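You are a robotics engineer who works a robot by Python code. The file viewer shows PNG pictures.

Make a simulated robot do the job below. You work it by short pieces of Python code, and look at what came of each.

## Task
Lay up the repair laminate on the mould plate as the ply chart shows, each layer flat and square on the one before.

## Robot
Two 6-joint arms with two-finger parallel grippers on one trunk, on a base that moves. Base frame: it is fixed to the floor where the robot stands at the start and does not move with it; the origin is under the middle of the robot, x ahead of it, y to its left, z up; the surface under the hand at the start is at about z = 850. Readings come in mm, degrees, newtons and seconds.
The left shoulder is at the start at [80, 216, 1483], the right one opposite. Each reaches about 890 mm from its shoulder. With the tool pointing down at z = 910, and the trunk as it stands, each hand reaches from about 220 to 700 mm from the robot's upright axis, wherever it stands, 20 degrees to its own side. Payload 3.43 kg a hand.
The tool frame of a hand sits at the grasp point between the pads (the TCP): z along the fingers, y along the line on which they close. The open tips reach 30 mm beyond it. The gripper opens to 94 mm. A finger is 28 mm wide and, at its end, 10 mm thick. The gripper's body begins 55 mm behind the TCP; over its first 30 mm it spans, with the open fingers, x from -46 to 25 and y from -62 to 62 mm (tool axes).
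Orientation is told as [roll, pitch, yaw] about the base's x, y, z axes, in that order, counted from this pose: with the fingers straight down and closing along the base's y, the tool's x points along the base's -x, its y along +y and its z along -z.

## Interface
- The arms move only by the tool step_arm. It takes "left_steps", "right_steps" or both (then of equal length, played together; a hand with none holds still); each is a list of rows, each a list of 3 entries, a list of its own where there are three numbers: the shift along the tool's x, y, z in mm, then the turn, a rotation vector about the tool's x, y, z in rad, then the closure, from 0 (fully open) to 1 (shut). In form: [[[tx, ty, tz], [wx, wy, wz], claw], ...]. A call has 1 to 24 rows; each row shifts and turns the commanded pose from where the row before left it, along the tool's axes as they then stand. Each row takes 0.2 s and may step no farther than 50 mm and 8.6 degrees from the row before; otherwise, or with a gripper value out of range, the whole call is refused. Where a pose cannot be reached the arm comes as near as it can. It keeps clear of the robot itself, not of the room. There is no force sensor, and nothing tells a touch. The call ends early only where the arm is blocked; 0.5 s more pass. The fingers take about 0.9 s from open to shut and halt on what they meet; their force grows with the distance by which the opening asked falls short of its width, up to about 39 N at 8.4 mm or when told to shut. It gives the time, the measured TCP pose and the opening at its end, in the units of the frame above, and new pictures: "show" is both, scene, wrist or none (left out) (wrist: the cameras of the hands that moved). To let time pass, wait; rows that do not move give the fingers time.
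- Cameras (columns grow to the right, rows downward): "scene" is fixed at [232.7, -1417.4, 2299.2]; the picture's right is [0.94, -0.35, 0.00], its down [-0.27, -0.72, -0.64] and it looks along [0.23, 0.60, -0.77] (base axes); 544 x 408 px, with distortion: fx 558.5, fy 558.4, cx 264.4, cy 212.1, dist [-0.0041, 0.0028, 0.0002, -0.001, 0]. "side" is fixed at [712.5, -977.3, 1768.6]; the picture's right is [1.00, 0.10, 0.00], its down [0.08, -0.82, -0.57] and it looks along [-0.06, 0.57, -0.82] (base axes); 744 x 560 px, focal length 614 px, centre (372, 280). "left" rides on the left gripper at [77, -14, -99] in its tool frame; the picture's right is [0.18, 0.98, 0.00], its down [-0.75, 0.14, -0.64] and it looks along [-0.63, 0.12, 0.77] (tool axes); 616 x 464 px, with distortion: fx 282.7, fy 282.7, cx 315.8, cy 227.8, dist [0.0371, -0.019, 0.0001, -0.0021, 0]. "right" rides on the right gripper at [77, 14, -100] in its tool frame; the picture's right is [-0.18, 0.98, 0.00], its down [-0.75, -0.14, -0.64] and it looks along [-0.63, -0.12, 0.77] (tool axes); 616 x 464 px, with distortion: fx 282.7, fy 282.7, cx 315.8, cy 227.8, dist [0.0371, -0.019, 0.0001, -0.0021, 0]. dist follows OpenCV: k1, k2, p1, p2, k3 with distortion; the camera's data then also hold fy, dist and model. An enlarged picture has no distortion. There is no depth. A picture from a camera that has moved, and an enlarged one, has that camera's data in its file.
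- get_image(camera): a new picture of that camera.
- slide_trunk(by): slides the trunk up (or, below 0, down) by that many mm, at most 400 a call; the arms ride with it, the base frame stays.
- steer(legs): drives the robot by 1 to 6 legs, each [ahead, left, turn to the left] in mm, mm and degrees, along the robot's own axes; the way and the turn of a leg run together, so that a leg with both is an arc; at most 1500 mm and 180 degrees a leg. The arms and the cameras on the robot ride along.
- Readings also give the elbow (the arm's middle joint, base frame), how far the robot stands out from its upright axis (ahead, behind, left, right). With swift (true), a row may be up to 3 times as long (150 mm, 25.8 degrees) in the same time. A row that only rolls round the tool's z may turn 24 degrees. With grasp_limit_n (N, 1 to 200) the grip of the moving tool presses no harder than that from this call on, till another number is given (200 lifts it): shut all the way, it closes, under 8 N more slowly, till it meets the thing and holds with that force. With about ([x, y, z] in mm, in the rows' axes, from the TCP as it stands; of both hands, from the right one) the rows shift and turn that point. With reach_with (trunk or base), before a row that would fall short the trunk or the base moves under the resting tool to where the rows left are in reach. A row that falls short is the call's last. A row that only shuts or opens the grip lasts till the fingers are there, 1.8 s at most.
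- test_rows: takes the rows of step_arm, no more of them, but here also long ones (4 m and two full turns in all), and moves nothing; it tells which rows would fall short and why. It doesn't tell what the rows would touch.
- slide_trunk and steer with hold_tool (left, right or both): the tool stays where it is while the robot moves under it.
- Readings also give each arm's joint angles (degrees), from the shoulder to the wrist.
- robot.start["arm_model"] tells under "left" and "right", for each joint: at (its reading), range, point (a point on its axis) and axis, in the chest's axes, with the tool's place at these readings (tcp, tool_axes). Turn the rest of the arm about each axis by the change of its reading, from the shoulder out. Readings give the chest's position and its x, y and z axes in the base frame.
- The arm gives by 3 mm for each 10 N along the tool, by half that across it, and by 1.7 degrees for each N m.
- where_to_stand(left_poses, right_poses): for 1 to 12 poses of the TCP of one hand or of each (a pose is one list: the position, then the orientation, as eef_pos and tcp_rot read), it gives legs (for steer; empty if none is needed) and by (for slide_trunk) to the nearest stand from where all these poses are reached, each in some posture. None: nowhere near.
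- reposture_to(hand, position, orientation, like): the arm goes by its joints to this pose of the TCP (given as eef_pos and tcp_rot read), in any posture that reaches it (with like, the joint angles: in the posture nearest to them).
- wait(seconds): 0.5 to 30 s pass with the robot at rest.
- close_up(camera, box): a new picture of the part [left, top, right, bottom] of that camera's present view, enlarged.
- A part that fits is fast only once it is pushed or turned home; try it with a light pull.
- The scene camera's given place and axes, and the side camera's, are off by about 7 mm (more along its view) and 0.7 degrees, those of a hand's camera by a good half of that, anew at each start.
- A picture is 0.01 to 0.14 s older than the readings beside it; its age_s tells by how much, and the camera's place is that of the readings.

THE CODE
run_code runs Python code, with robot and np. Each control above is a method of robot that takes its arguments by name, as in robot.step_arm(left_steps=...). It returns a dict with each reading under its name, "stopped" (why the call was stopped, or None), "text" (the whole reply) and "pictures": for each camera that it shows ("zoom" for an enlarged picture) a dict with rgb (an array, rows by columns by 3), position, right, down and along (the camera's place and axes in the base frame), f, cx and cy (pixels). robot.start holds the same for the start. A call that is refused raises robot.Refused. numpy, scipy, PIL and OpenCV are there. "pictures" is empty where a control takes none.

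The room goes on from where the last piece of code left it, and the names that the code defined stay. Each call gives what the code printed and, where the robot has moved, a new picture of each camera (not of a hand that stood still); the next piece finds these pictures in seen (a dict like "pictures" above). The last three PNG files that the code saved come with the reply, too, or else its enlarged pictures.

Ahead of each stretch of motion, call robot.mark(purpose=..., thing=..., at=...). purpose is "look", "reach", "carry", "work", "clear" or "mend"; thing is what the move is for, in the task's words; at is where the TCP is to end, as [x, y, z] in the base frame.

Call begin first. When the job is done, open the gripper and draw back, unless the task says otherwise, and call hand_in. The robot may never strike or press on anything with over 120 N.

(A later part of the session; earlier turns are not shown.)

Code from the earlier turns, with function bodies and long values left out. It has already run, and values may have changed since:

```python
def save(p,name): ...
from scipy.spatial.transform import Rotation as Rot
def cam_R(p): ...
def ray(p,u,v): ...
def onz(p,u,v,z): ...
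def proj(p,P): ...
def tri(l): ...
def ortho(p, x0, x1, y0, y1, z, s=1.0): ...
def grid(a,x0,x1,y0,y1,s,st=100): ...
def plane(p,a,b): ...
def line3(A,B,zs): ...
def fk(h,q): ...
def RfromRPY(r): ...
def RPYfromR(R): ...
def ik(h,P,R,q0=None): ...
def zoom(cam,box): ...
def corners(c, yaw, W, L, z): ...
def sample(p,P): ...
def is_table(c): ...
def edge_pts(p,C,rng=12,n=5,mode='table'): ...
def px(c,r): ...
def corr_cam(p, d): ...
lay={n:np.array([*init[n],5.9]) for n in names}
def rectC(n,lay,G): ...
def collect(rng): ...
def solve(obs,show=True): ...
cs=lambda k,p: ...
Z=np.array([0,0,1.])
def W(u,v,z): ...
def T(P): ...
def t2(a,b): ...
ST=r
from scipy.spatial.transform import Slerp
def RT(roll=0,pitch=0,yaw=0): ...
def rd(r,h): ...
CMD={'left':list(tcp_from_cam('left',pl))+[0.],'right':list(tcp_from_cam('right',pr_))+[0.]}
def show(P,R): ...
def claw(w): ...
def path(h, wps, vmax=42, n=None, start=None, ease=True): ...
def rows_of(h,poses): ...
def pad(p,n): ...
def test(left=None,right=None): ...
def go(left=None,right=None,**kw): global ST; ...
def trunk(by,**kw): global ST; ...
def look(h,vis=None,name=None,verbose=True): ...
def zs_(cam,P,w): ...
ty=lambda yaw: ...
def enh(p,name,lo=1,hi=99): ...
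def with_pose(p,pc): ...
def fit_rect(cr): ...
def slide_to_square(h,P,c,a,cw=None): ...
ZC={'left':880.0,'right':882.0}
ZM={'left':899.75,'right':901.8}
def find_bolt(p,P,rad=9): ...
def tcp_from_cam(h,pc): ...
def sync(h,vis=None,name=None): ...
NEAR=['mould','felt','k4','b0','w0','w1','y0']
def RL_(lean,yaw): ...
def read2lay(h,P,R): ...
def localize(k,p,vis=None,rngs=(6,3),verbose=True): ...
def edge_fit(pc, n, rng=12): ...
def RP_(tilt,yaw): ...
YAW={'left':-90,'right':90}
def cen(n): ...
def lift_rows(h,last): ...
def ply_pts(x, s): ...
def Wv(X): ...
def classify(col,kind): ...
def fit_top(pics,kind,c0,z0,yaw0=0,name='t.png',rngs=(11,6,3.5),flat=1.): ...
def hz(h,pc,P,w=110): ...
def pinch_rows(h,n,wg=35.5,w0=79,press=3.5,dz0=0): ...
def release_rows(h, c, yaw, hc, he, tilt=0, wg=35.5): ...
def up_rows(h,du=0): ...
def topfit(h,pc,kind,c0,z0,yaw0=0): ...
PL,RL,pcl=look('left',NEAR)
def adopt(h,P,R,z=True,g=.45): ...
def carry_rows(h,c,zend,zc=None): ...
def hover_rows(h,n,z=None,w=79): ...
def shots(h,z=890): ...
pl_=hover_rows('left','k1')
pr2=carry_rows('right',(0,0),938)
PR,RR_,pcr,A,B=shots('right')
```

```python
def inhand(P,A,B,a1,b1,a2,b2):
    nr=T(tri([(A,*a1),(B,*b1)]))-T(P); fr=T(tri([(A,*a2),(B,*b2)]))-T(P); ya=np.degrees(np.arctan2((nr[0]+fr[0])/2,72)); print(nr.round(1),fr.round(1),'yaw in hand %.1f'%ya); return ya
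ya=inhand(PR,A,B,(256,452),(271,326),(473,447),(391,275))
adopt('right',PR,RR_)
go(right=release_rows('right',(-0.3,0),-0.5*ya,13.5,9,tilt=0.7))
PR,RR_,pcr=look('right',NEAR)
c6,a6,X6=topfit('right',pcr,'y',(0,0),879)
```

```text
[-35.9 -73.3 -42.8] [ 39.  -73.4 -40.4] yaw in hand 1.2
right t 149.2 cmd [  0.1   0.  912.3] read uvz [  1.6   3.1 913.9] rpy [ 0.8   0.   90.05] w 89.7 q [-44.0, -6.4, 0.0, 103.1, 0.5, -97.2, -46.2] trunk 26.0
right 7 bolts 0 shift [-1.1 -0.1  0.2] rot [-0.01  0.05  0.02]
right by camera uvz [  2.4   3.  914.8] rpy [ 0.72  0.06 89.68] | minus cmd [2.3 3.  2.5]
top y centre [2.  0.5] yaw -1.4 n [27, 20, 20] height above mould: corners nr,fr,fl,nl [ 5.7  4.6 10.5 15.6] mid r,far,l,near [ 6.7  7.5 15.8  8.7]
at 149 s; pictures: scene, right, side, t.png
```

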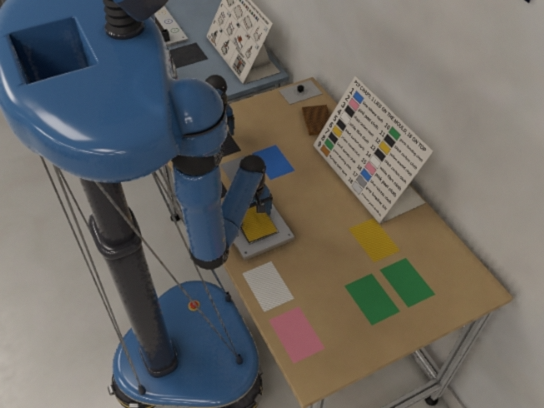

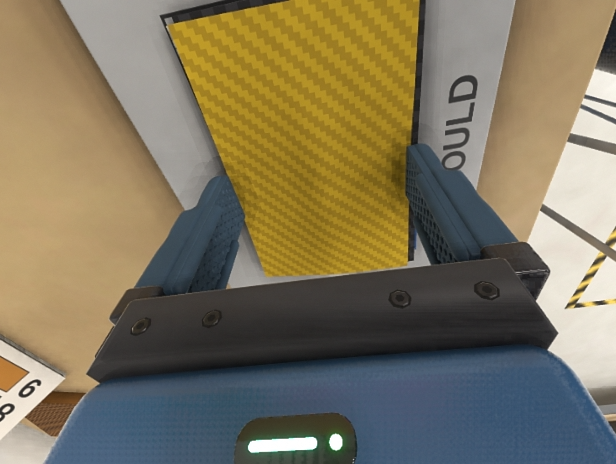

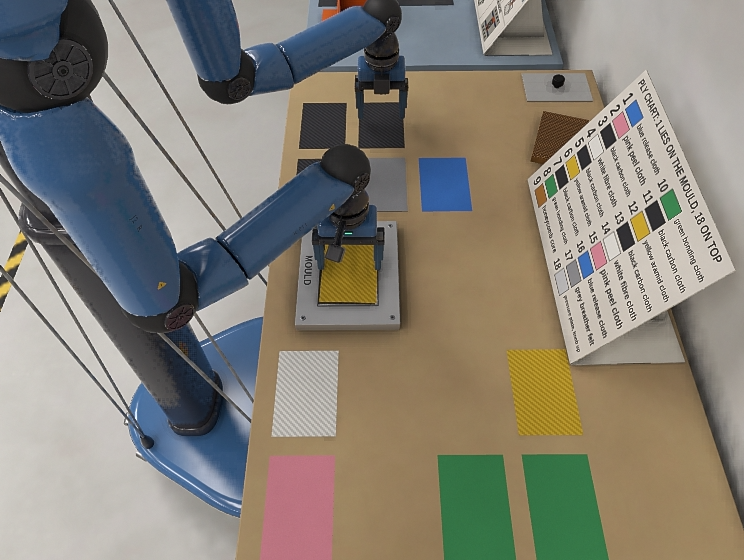

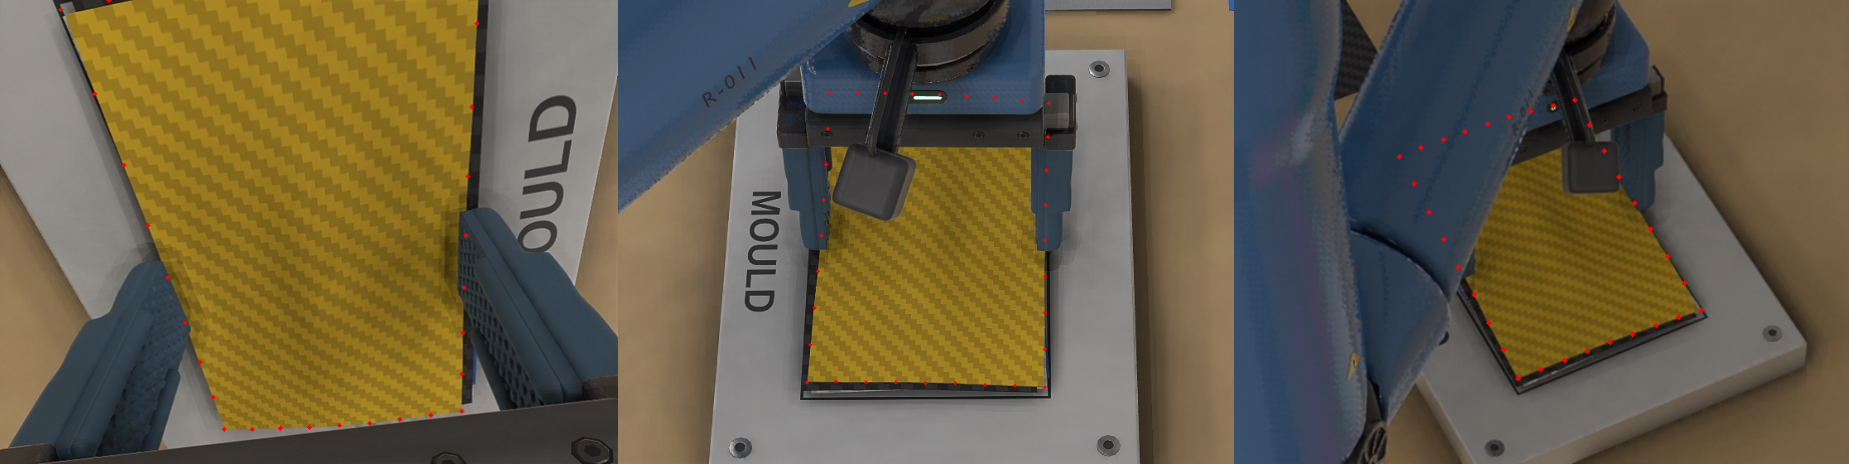

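```python
def adopt(h,P,R,z=True,g=.45,gp=.65):
    Rc=CMD[h][1]; CMD[h][1]=Rot.from_rotvec(g*Rot.from_matrix(R@Rc.T).as_rotvec()).as_matrix()@Rc
    CMD[h][0]=CMD[h][0]+gp*(P-CMD[h][0])*np.array([1,1,1 if z else 0])
def away_rows(h,n,z=None,w=79):
    Q,R,c_=CMD[h]; t=T(Q); c=np.array(cen(n)); d=c-t[:2]; d/=np.linalg.norm(d); z=z or ZC[h]+24
    ps=[(Q+4*Z,R,c_),(Q+15*Z,R,c_)]
    return ps+path(h,[(W(*(t[:2]+50*d),t[2]+42),RT(0,0,YAW[h])),(W(*(c-50*d),max(z+35,t[2]+20)),None,claw(w)),(W(*c,z),)],vmax=45,start=ps[-1])
adopt('right',PR,RR_); P,R,pc=look('left',['k1','k0','k4','felt']); adopt('left',P,R,gp=.8)
robot.mark(purpose='reach',thing='black carbon cloth',at=[float(x) for x in W(*cen('k1'),880)])
go(pinch_rows('left','k1'),away_rows('right','g0'))
robot.mark(purpose='carry',thing='black carbon cloth',at=[float(x) for x in W(0,0,912)])
go(left=carry_rows('left',(0,0),937)); del lay['k1']
PL,RL,pcl,A,B=shots('left')
```

```text
left 24 bolts 0 shift [-0.8 -1.7  0.3] rot [ 0.06 -0.19  0.05]
left by camera uvz [ 63.7 410.4 906.2] rpy [  0.02   0.27 -90.18] | minus cmd [0.6 0.3 2.2]
left t 153.2 cmd [ 63.1 410.1 877.1] read uvz [ 60.4 410.4 882.2] rpy [  0.1   -0.1  -89.65] w 35.4 q [34.8, -1.7, 0.0, 92.3, 0.1, -90.7, -124.3] trunk 26.0
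right t 153.2 cmd [ 191.1 -410.5  906. ] read uvz [ 192.8 -406.3  903.1] rpy [-0.2  -0.4  90.25] w 78.9 q [24.6, 17.0, 0.0, 72.6, 0.4, -89.6, -115.0] trunk 26.0
left t 156.9 cmd [  0.   0. 937.] read uvz [  0.5   1.7 940.7] rpy [  0.    -0.1  -89.65] w 35.2 q [-43.4, -7.4, 0.0, 109.0, 0.1, -101.5, -46.1] trunk 26.0
left 10 bolts 0 shift [ 0.2  0.  -0.1] rot [ 0.03 -0.01 -0.06]
left by camera uvz [  2.5   5.1 940. ] rpy [ -0.03  -0.02 -90.15] | minus cmd [2.5 5.1 3. ]
at 157 s; pictures: scene, right, left, side, a.png, b.png, c.png
```

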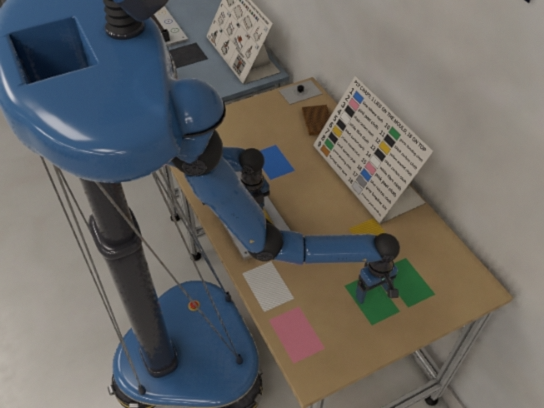

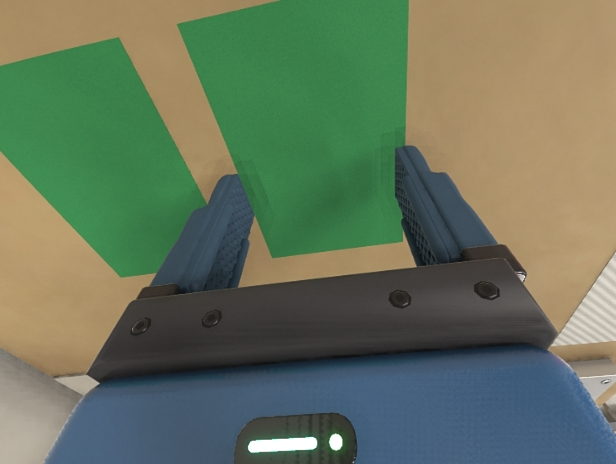

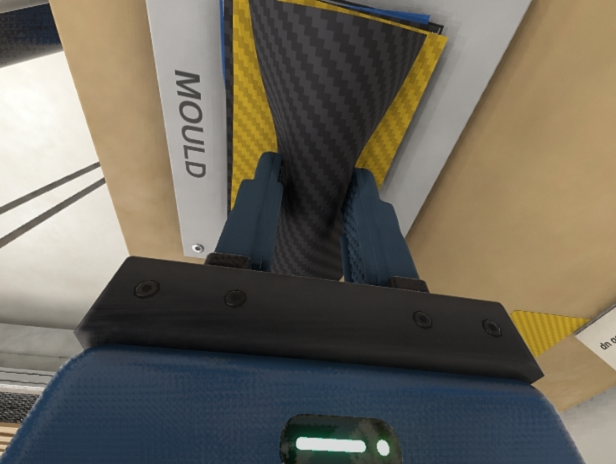

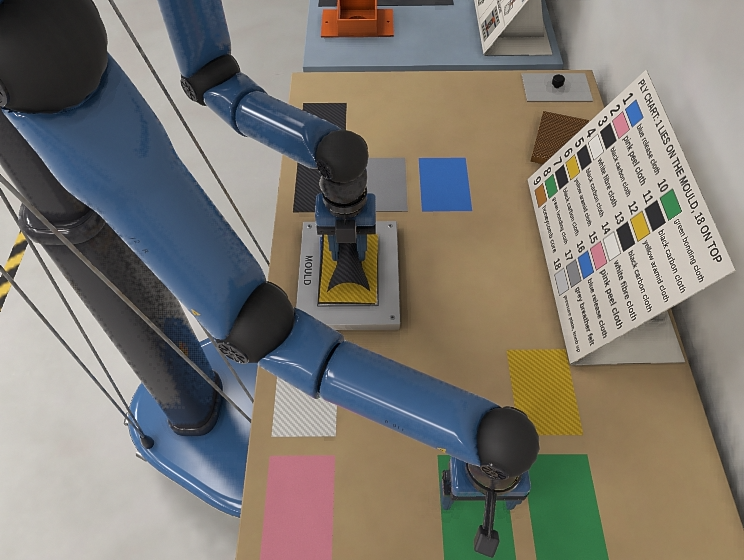

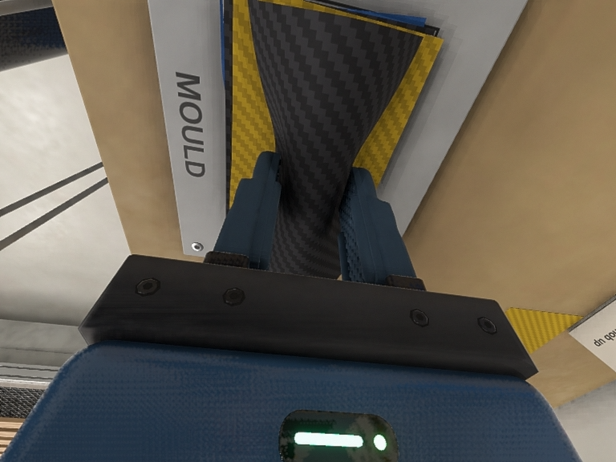

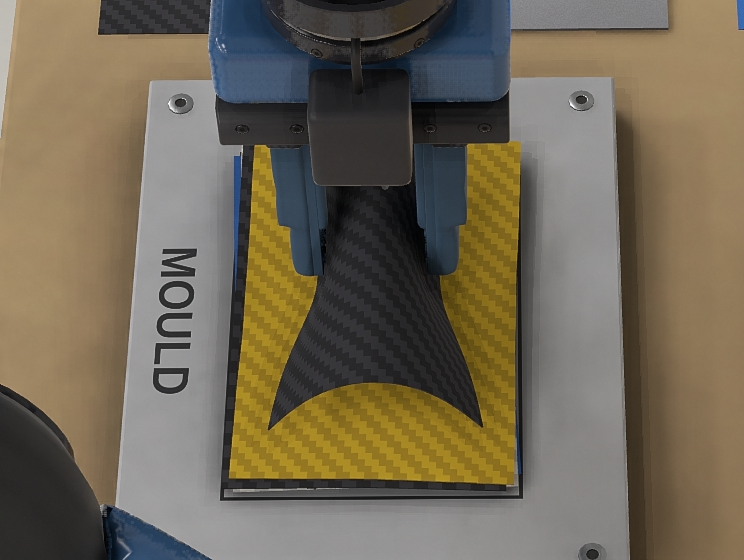

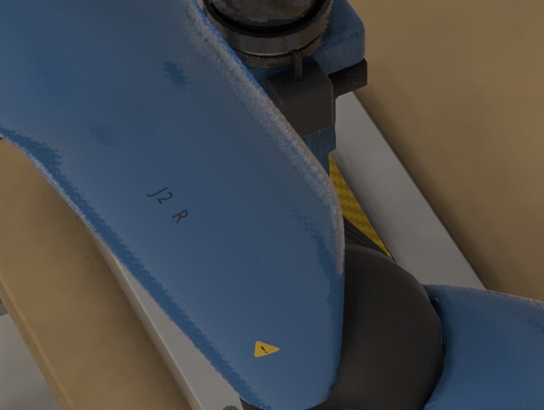

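```python
def by_corners(h,P,A,a1,a2,drop):
    c1=T(onz(A,*a1,P[2]-drop)); c2=T(onz(A,*a2,P[2]-drop)); m=(c1+c2)/2
    print('corners',c1.round(1),c2.round(1),'-> centre v %.1f'%(m[1]+72.7),'yaw in hand %.1f'%np.degrees(np.arctan2(m[0]-T(P)[0],72))); return m[1]+72.7
v=by_corners('left',PL,A,(268,430),(483,428),39.5)
PL=W(T(PL)[0],(T(PL)[1]+2*v)/3,PL[2]); adopt('left',PL,RL)
go(left=release_rows('left',(0,0),0.6,13.5,9,tilt=0.7))
PL,RL,pcl=look('left',NEAR)
c7,a7,X7=topfit('left',pcl,'k',(0,0),879)
```

```text
corners [-34.4 -70.9 900.5] [ 39.5 -70.6 900.5] -> centre v 2.0 yaw in hand 0.1
left t 159.2 cmd [  0.4  -0.  910.2] read uvz [ -0.6  -1.  910.6] rpy [ -0.6    0.2  -88.75] w 89.5 q [-44.0, -7.1, 0.0, 103.3, 0.4, -96.6, -44.5] trunk 26.0
left 8 bolts 0 shift [0.6 0.1 1.1] rot [-0.01 -0.04 -0.05]
left by camera uvz [ -0.3   0.7 909.9] rpy [ -0.55   0.03 -89.29] | minus cmd [-0.7  0.7 -0.4]
top k centre [-0.8 -3.1] yaw -0.5 n [24, 21, 3] height above mould: corners nr,fr,fl,nl [4.7 1.8 7.1 8.4] mid r,far,l,near [ 3.2  8.  16.   8.1]
at 159 s; pictures: scene, left, side, t.png
```

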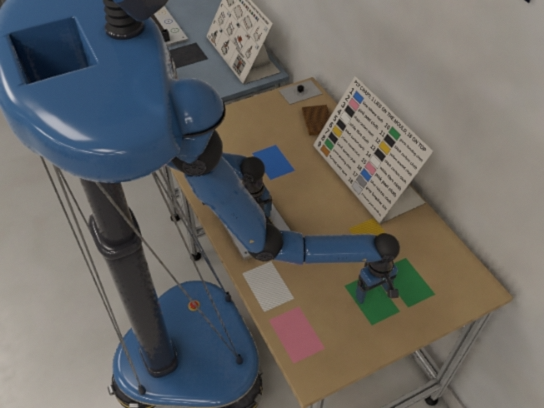

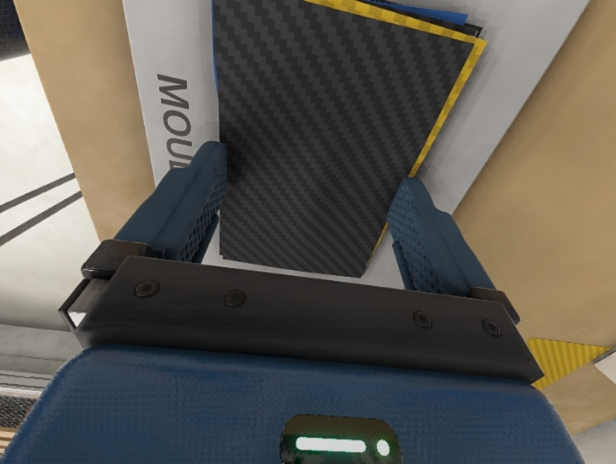

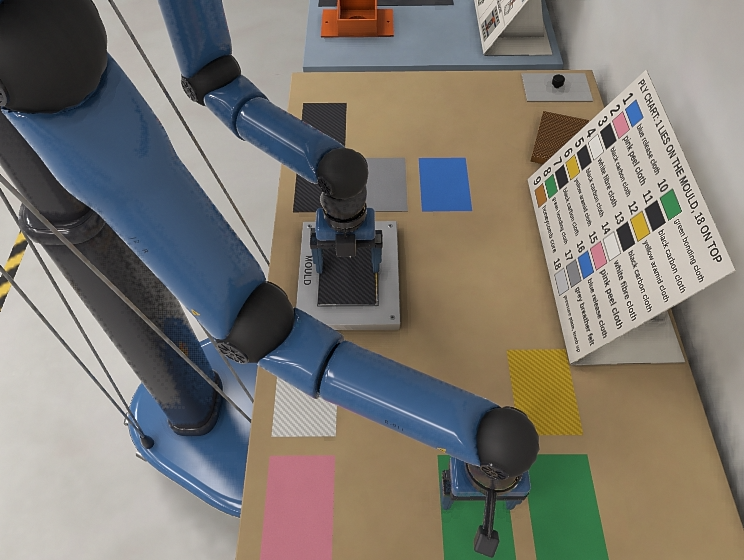

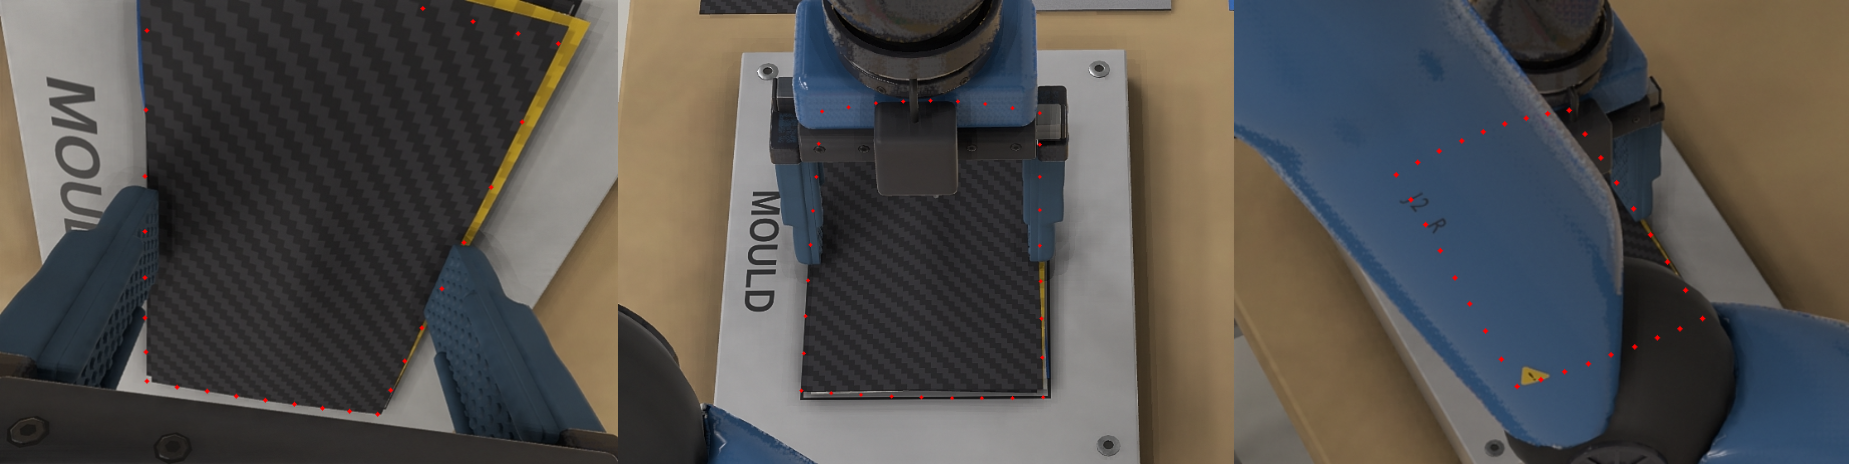

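```python
BASE=np.array([*ST['chest position'][:2],0.]); Rb=np.array(ST['chest axes']).T
def ikw(h,P,R,cz,q0=None):
    q,e=ik(h,Rb.T@(P-BASE-cz*Z),Rb.T@R,q0); _,_,pts=fk(h,q); return q.round(0),round(e,1),T(BASE+cz*Z+Rb@pts[3]).round()
def nvec(psi): return np.array([np.cos(np.radians(psi)),np.sin(np.radians(psi))])
def hook(c,psi,z,gap=1.5,tilt=35): return W(*(np.array(c)+(50+gap)*nvec(psi)),z),RT(0,-tilt,psi)
c0=(447.9,348.8)
for cz in (1292,1310):
    print('chest',cz)
    for c,psi,z,g in ((c0,-18.2,915,20),(c0,-18.2,883.5,20),((310,394),-18.2,883.5,1.5),((200,411),-3,883.5,1.5),((55,411),0,883.5,1.5)):
        print(c,ikw('left',*hook(c,psi,z,g),cz))
    for z in (915,878): print('g1',ikw('right',W(*cen('g1'),z),RT(0,0,90),cz,[20,30,0,60,0,-100,-110]))
for cz in (1375,1360):
    print('clamp',cz,ikw('right',W(55,324,883),RT(0,0,90),cz,[-60,30,0,40,0,-90,-30]),ikw('left',W(55,498,881),RT(0,0,-90),cz,[45,10,0,90,0,-100,-135]),ikw('left',W(55,510,915),RT(0,0,-90),cz,[45,10,0,90,0,-100,-135]))
```

```text
chest 1292
(447.9, 348.8) (array([ 13.,  58.,   0.,  30.,  21., -59., -38.]), np.float64(0.0), array([  95.,  291., 1133.]))
(447.9, 348.8) (array([ 13.,  64.,   0.,  12.,  24., -47., -43.]), np.float64(2.4), array([ 109.,  294., 1164.]))
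(310, 394) (array([ 23.,  27.,   0.,  81.,  22., -81., -39.]), np.float64(0.0), array([-41., 293., 986.]))
(200, 411) (array([ 29.,  11.,   0., 105.,  18., -86., -28.]), np.float64(0.0), array([-129.,  268.,  944.]))
(55, 411) (array([ 43.,  -7.,   0., 126.,  23., -92., -36.]), np.float64(0.0), array([-228.,  212.,  928.]))
g1 (array([  20.,   41.,    0.,   69.,   -0., -110., -110.]), np.float64(0.0), array([  27., -306., 1045.]))
g1 (array([  20.,   40.,    0.,   65.,   -0., -105., -110.]), np.float64(0.0), array([  21., -304., 1039.]))
chest 1310
(447.9, 348.8) (array([ 13.,  61.,   0.,  21.,  22., -53., -40.]), np.float64(0.0), array([ 102.,  293., 1166.]))
(447.9, 348.8) (array([ 13.,  62.,   0.,  12.,  24., -45., -44.]), np.float64(7.8), array([ 105.,  293., 1173.]))
(310, 394) (array([ 23.,  27.,   0.,  79.,  23., -79., -40.]), np.float64(0.0), array([ -44.,  292., 1002.]))
(200, 411) (array([ 29.,  10.,   0., 103.,  18., -83., -29.]), np.float64(0.0), array([-134.,  266.,  961.]))
(55, 411) (array([ 43.,  -8.,   0., 124.,  23., -89., -37.]), np.float64(0.0), array([-233.,  207.,  946.]))
g1 (array([  20.,   41.,    0.,   67.,   -0., -108., -110.]), np.float64(0.0), array([  24., -304., 1059.]))
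g1 (array([  20.,   40.,    0.,   62.,   -0., -102., -110.]), np.float64(0.0), array([  20., -303., 1055.]))
clamp 1375 (array([-63.,  49.,   0.,  34.,  -0., -83., -27.]), np.float64(0.0), array([ -88.,   48., 1164.])) (array([  46.,    7.,    0.,  101.,    0., -108., -135.]), np.float64(0.0), array([-165.,  275., 1021.])) (array([  47.,   10.,    0.,  104.,    0., -114., -137.]), np.float64(0.0), array([-155.,  289., 1025.]))
clamp 1360 (array([-63.,  48.,   0.,  39.,  -0., -87., -27.]), np.float64(0.0), array([ -90.,   44., 1143.])) (array([  46.,    8.,    0.,  103.,    0., -111., -135.]), np.float64(0.0), array([-163.,  278., 1006.])) (array([  47.,   10.,    0.,  106.,    0., -115., -137.]), np.float64(5.3), array([-155.,  289., 1010.]))
at 159 s; pictures: none, as the robot has not moved
```

```python
adopt('left',PL,RL); P,R,pc=look('right',['g0','g1','y1','p0']); adopt('right',P,R,gp=.8)
print(ikw('left',*hook(c0,-18.2,883.5,14,40),1292))
Ph,Rh=hook(c0,-18.2,915+190,16,40)
robot.mark(purpose='reach',thing='honeycomb core',at=[float(x) for x in hook(c0,-18.2,884,2,40)[0]])
Q,R,c_=CMD['left']; pl_=[(Q+4*Z,R,c_),(Q+15*Z,R,c_)]
Rm_=Slerp([0,1],Rot.from_matrix([RT(0,0,-90),Rh]))
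pl_+=path('left',[(W(40,50,965),Rm_(.1).as_matrix()),(W(290,290,1045),Rm_(.7).as_matrix(),claw(70)),(Ph,Rh)],start=pl_[-1],vmax=46)
pr2=path('right',[(W(260,-410.5,930),RT(0,0,90)),(W(*cen('g1'),932),)],vmax=30)
print(len(pl_),max(np.degrees(np.linalg.norm(r[1])) for r in rows_of('left',pl_)))
test(pl_[:24],pr2)
```

```text
right 22 bolts 0 shift [0.2 0.2 0.7] rot [-0.02  0.01  0.03]
right by camera uvz [ 191.1 -409.   903.8] rpy [-0.18 -0.27 89.82] | minus cmd [-0.   1.6 -2.2]
(array([ 14.,  53.,   0.,  31.,  26., -52., -42.]), np.float64(0.0), array([  80.,  293., 1106.]))
19 6.074750710543839
every row is in reach
at 159 s; pictures: scene, side, 351_zoom.png
```

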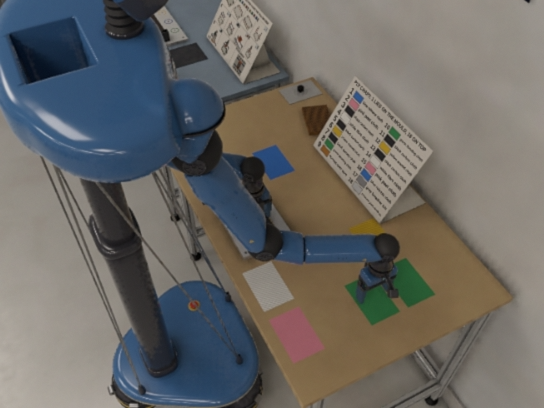

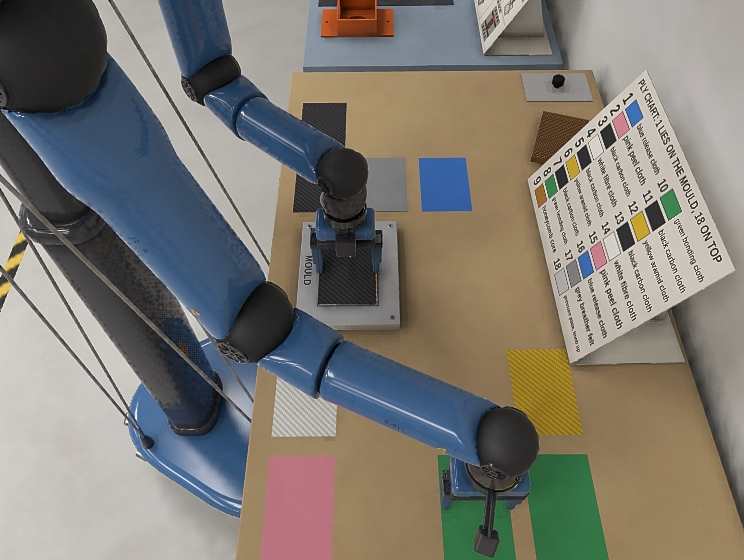

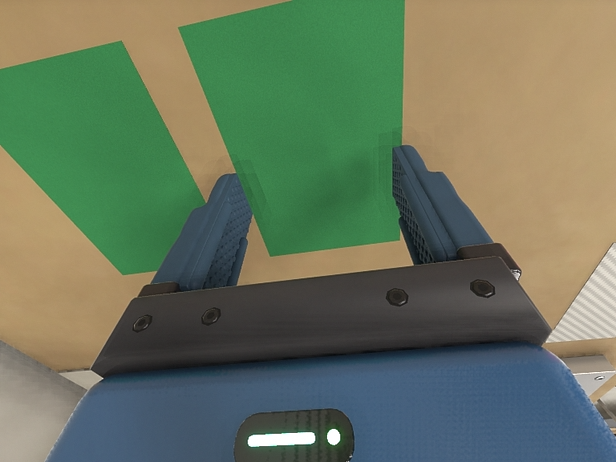

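```python
pl_[-1]=(pl_[-1][0],pl_[-1][1],pl_[-1][2])
go(pl_,pr2)
trunk(-180,hold_tool='right'); print(ST['text'])
PL,RL,pcl=look('left',['b0','k0'],'a.png')
A=cs('side',zs_('side',W(460,350,870),60)); save(A,'b.png'); B=cs('scene',zs_('scene',W(460,350,870),38)); save(B,'c.png')
```

```text
left t 164.1 cmd [ 510.6  328.2 1105. ] read uvz [ 508.4  331.4 1104.2] rpy [ -0.1  -39.9  -17.55] w 69.6 q [14.6, 51.2, 0.0, 41.1, 23.4, -59.2, -38.1] trunk 26.0
right t 164.1 cmd [ 319.4 -410.5  932. ] read uvz [ 323.2 -406.4  931.8] rpy [ 0.2  -0.1  90.55] w 78.9 q [19.1, 45.0, 0.0, 30.4, 0.0, -75.6, -109.8] trunk 26.0
trunk moved -180.0 None
time_s: 167.3
left_eef_pos: [1066.4, 45.9, 923.6]
left_tcp_rot: [-0.1, -39.9, -11.7]
left_gripper_width: 69.6
left_joint angles: [14.6, 51.0, 0.0, 41.4, 23.4, -59.3, -38.1]
left_elbow: [637.7, -40.0, 1105.8]
right_eef_pos: [960.8, -706.4, 932.3]
right_tcp_rot: [0.2, -0.1, 96.4]
right_gripper_width: 78.9
right_joint angles: [19.1, 42.1, 0.0, 68.8, 0.0, -111.1, -109.8]
right_elbow: [660.1, -633.3, 1061.9]
trunk travel left (down, up): [-634.0, 206.0]
robot x, y, heading: [295.5, -364.8, 5.4]
stands out: [851.0, 413.0, 430.0, 510.0]
chest position: [294.0, -365.5, 1302.8]
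chest axes: [[0.9951, 0.099, -0.0004], [-0.099, 0.9951, 0.0], [0.0004, 0.0001, 1.0]]
few points 0
left by camera uvz [509.8 326.8 922.9] rpy [ -0.15 -39.85 -17.94] | minus cmd [-0.8 -1.4 -2.1]
at 167 s; pictures: scene, right, left, side, a.png, b.png, c.png
```

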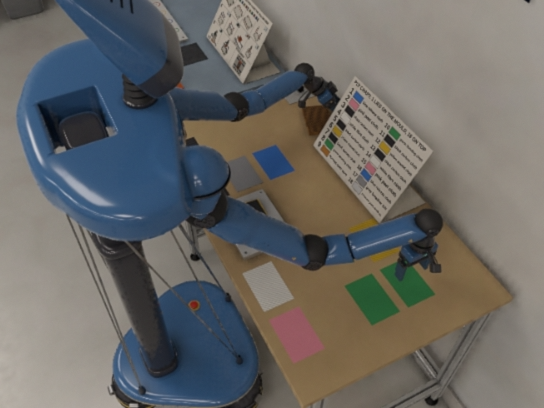

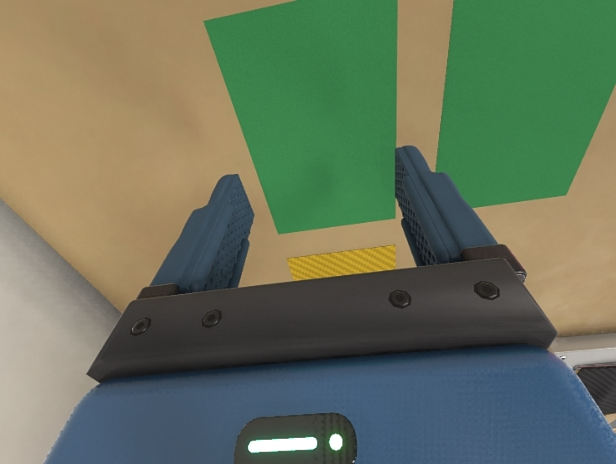

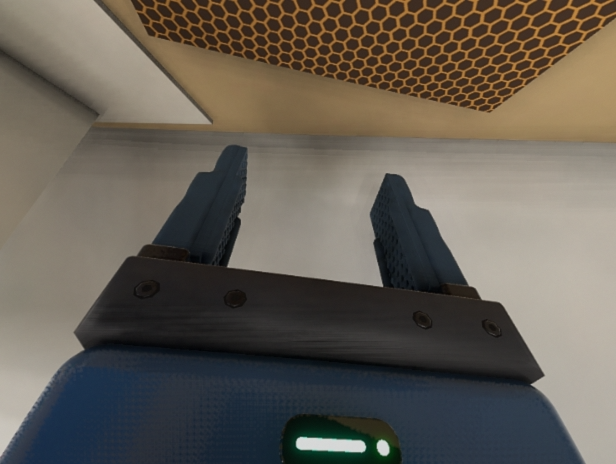

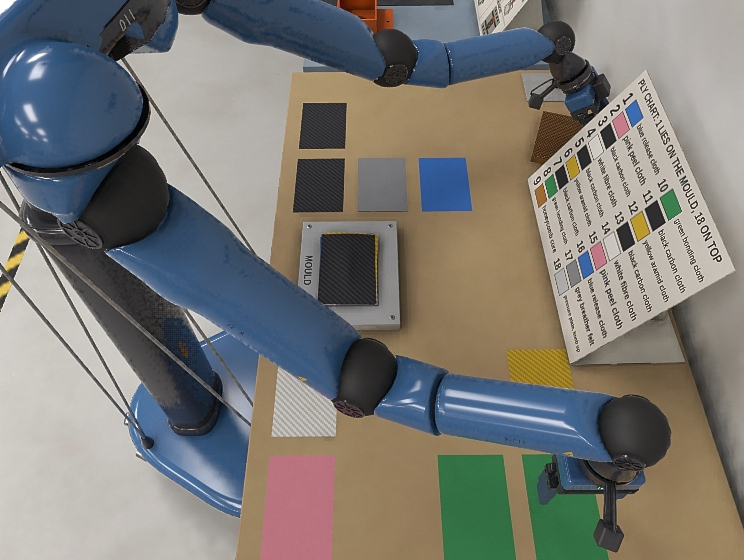

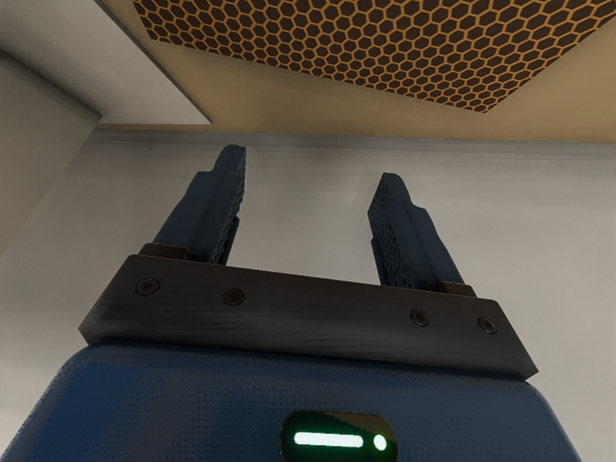

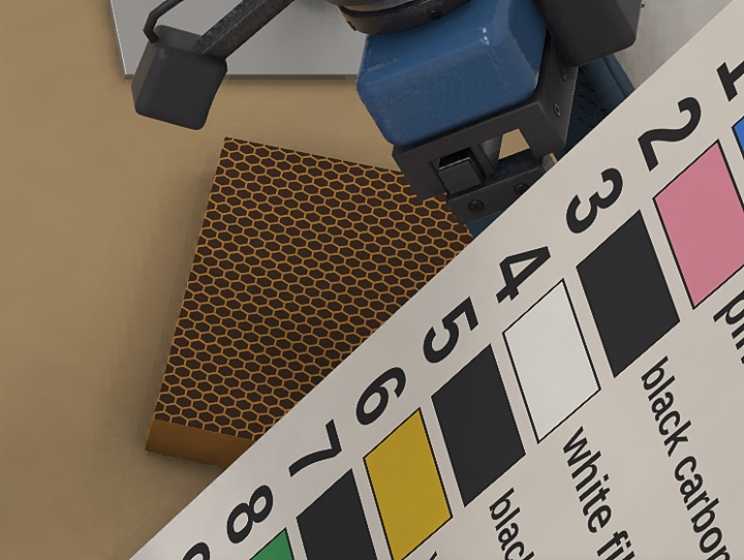

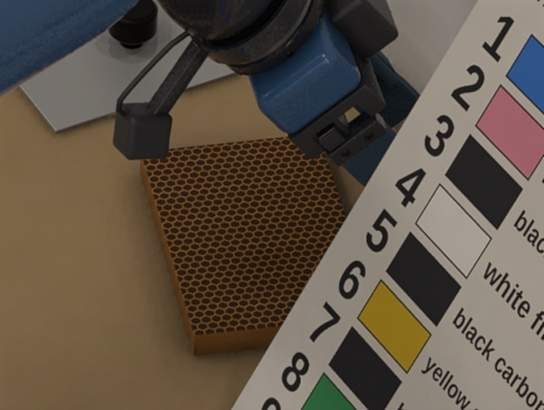

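```python
print('far corners',T(onz(pcl,152,39,862)).round(1),T(onz(pcl,485,113,862)).round(1),'foot',T(onz(pcl,212,124,849)).round(1),T(onz(pcl,105,0,849)).round(1),'wall',T(onz(pcl,330,135,847)).round())
print('near right top',T(tri([(A,155,421),(B,192,334)])).round(1),'bottom',T(onz(A,145,451,846.6)).round(1),T(onz(B,194,355,846.6)).round(1))
b=onz(A,145,451,846.6); o,d=ray(A,155,421); t=((b-o)[:2]@d[:2])/(d[:2]@d[:2]); print('top z',(o+t*d)[2])
PR,RR_,pcr=look('right',['g0','g1','y1'])
```

```text
far corners [471.8 259.  862. ] [519.3 402.2 862. ] foot [556.  236.3 849. ] [465.3 239.1 849. ] wall [570. 320. 847.]
near right top [380.  300.4 853.8] bottom [376.6 292.6 846.6] [377.5 293.1 846.6]
top z 860.6469702399169
right 30 bolts 0 shift [ 0.8  0.  -0.4] rot [ 0.03 -0.07  0.  ]
right by camera uvz [ 321.4 -410.4  934.1] rpy [ 0.12 -0.01 90.11] | minus cmd [2.  0.2 2.1]
at 167 s; pictures: 360_zoom.png
```

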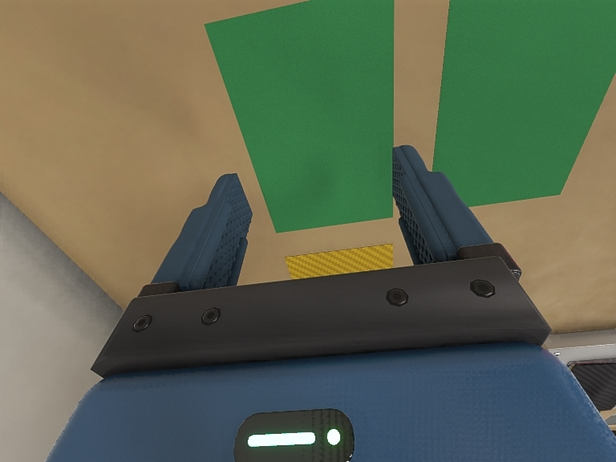

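```python
adopt('left',PL,RL,gp=.6); adopt('right',PR,RR_,gp=.8)
c0=np.array([448,346.5])
robot.mark(purpose='work',thing='honeycomb core',at=[float(x) for x in hook((300,397),-14,885,-1,40)[0]])
pl_=[(*hook(c0,-18.3,z,g,40),claw(70)) for z,g in ((912,15),(898,14),(888,12),(884.5,7),(884.5,-1))]
pl_+=path('left',[hook(c0-60*nvec(-18.3),-18.3,884.5,-1,40),hook((300,395),-16,884.5,-1,40)],start=pl_[-1],vmax=24)
pr2=[(W(*cen('g1'),z),RT(0,0,90),claw(79)) for z in (922,906)]+pinch_rows('right','g1')
test(pl_,pr2); go(pl_,pr2)
PL,RL,pcl=look('left',['b0','k0'],'a.png'); save(zoom('right',[0,0,616,464]),'c.png')
A=cs('side',zs_('side',W(300,390,870),70)); save(A,'b.png')
```

```text
every row is in reach
left t 170.9 cmd [347.1 381.5 884.5] read uvz [342.2 385.8 886.8] rpy [  0.1  -40.1  -15.75] w 69.6 q [25.2, 21.9, 0.0, 85.7, 25.4, -76.5, -39.7] trunk 206.0
right t 170.9 cmd [ 319.4 -410.5  879.1] read uvz [ 320.9 -407.9  881.5] rpy [-0.2   0.   90.55] w 38.2 q [19.2, 39.8, 0.0, 63.4, 0.0, -103.0, -109.9] trunk 206.0
few points 0
left by camera uvz [346.6 383.2 883.9] rpy [  0.02 -40.1  -16.14] | minus cmd [-0.5  1.7 -0.6]
at 171 s; pictures: scene, right, left, side, a.png, c.png, b.png
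```

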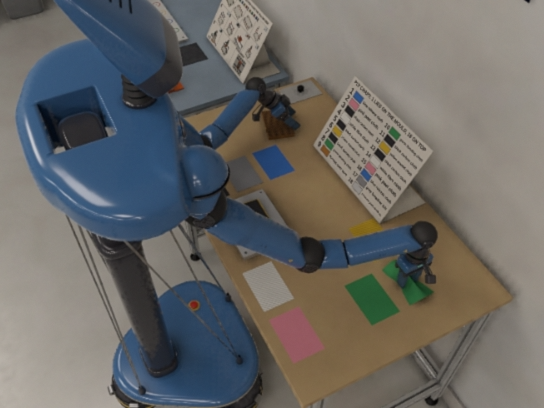

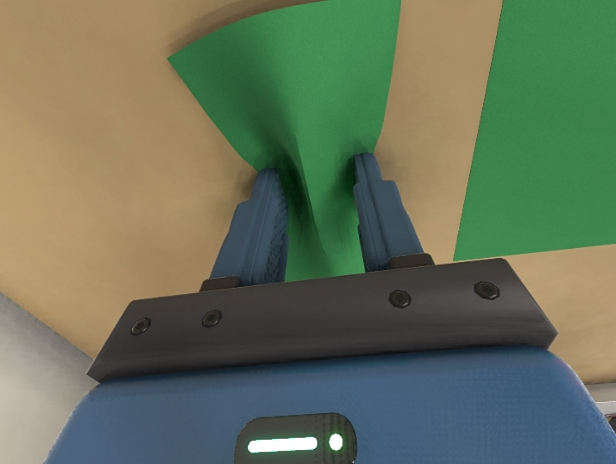

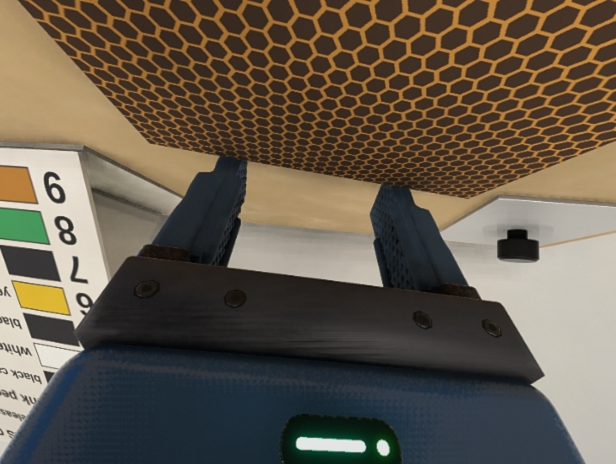

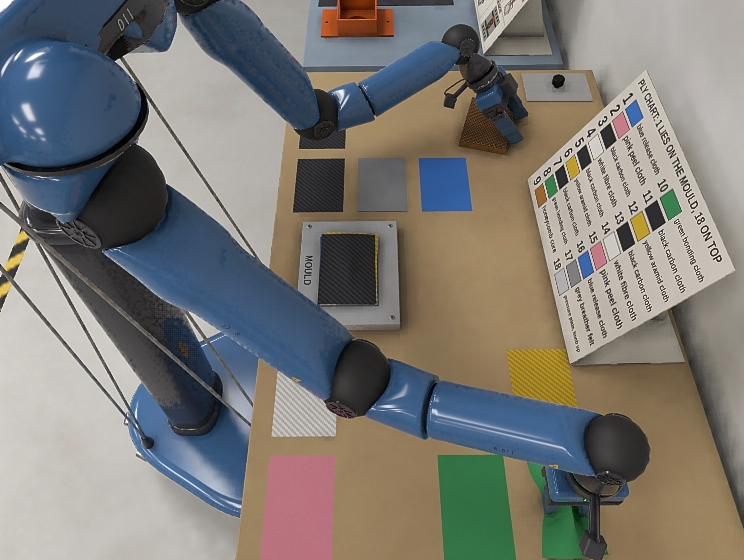

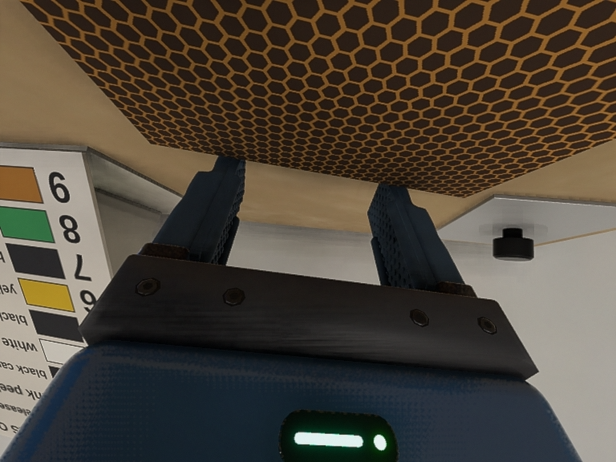

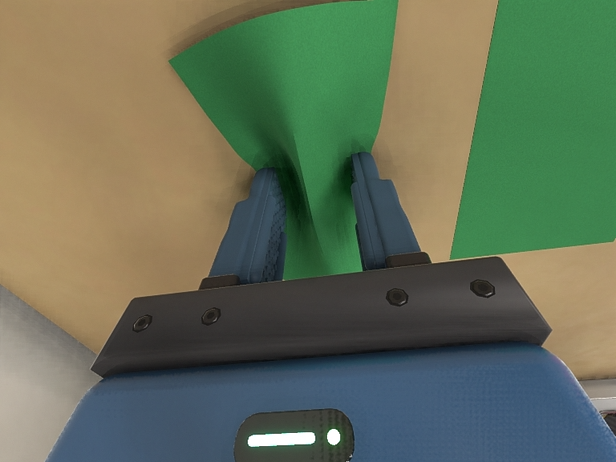

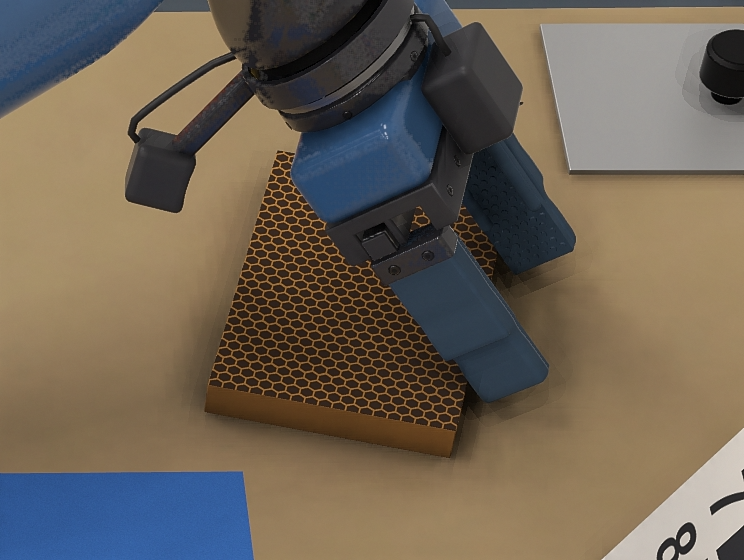

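```python
robot.mark(purpose='carry',thing='green bonding cloth',at=[float(x) for x in W(0,0,914)])
Q,R,c_=CMD['right']
go(right=[(Q+1*Z,R,claw(34.5)),(Q+1.5*Z,R,claw(34.5))]+[(Q+dz*Z,R,claw(35)) for dz in (4,9,17)])
del lay['g1']
trunk(180,hold_tool='left'); print(ST['left_eef_pos'],ST['right_eef_pos'],ST['right_gripper_width'],ST['left_joint angles'])
save(zoom('right',[0,0,616,464]),'a.png'); A=cs('side',zs_('side',W(300,390,870),70)); save(A,'b.png')
print([T(onz(A,*a,861)).round(1) for a in ((210,385),(457,430),(277,151))])
```

```text
right t 172.3 cmd [ 319.4 -410.5  896.1] read uvz [ 321.6 -406.4  896.7] rpy [ 0.   -0.2  90.55] w 34.9 q [19.2, 40.4, 0.0, 65.3, 0.1, -105.8, -109.9] trunk 206.0
trunk moved 180.0 None
[899.0, 82.7, 884.0] [957.5, -706.6, 1075.5] 34.9 [25.2, 26.1, 0.0, 46.2, 35.6, -45.8, -59.9]
[array([229.7, 340.5, 861. ]), array([325.5, 313.6, 861. ]), array([270.3, 484.3, 861. ])]
at 176 s; pictures: scene, right, side, a.png, b.png
```

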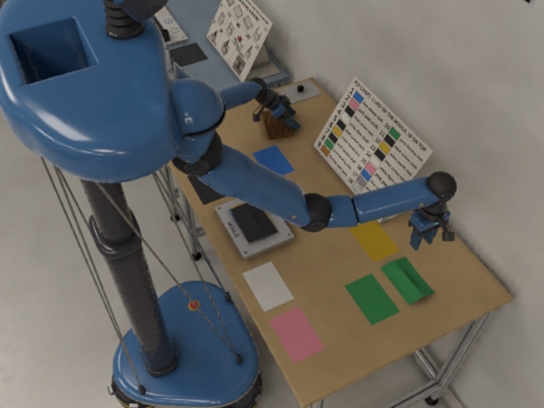

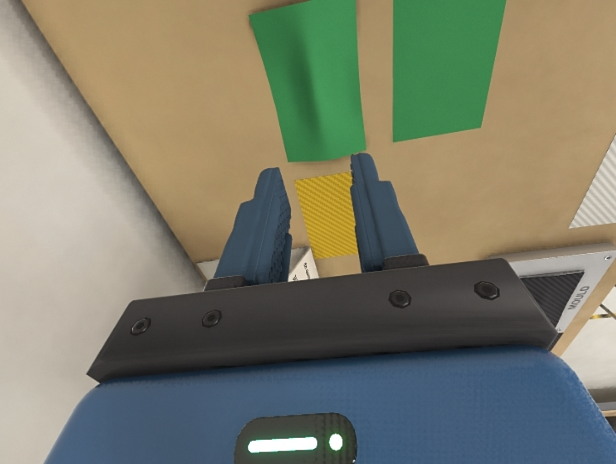

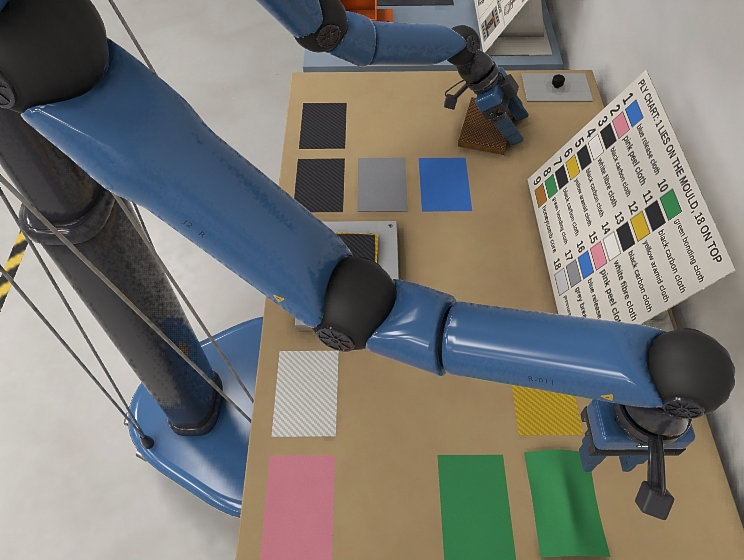

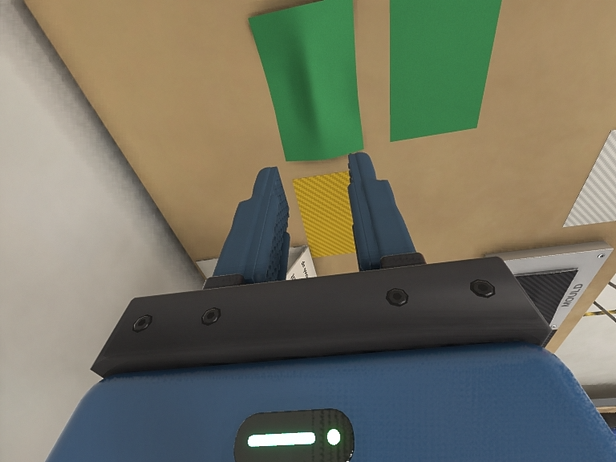

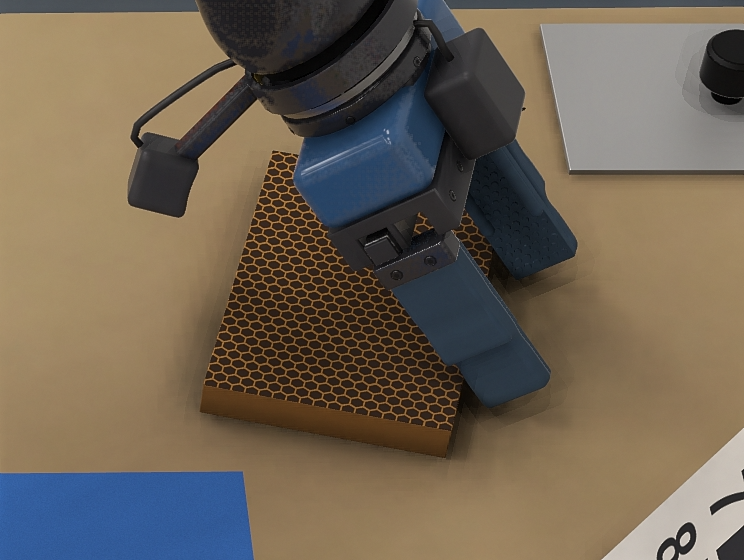

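```python
PR,RR_,pcr=look('right',['g0','y1','w0'])
A=cs('side',zs_('side',W(322,-400,855),62)); B=cs('scene',zs_('scene',W(322,-410,855),42)); Hh=hz('right',pcr,W(322,-410,855),95)
save(B,'a.png'); save(Hh,'b.png')
cg,ag,Xg=fit_top([Hh,A,B],'g',np.array([324,-410.]),850,flat=2); print(Xg.round(1))
```

```text
right 45 bolts 2 shift [-0.4  1.3  0.6] rot [-0.16 -0.1  -0.01]
right by camera uvz [ 319.8 -410.1 1076.8] rpy [ 0.02  0.04 90.17] | minus cmd [0.4 0.4 0.7]
top g centre [ 322.7 -407.1] yaw 0.2 n [31, 14, 40] height above mould: corners nr,fr,fl,nl [-16.2 -17.7 -19.5 -17.7] mid r,far,l,near [ -6.4 -20.6  -8.2 -19.2]
[[ 273.6 -482.   850.8]
 [ 322.9 -481.5  860.6]
 [ 372.2 -481.1  849.3]
 [ 369.9 -406.9  846.4]
 [ 372.1 -332.8  847.5]
 [ 322.2 -332.1  858.8]
 [ 272.8 -332.6  849.3]
 [ 275.4 -407.2  847.8]]
at 176 s; pictures: a.png, b.png, t.png
```

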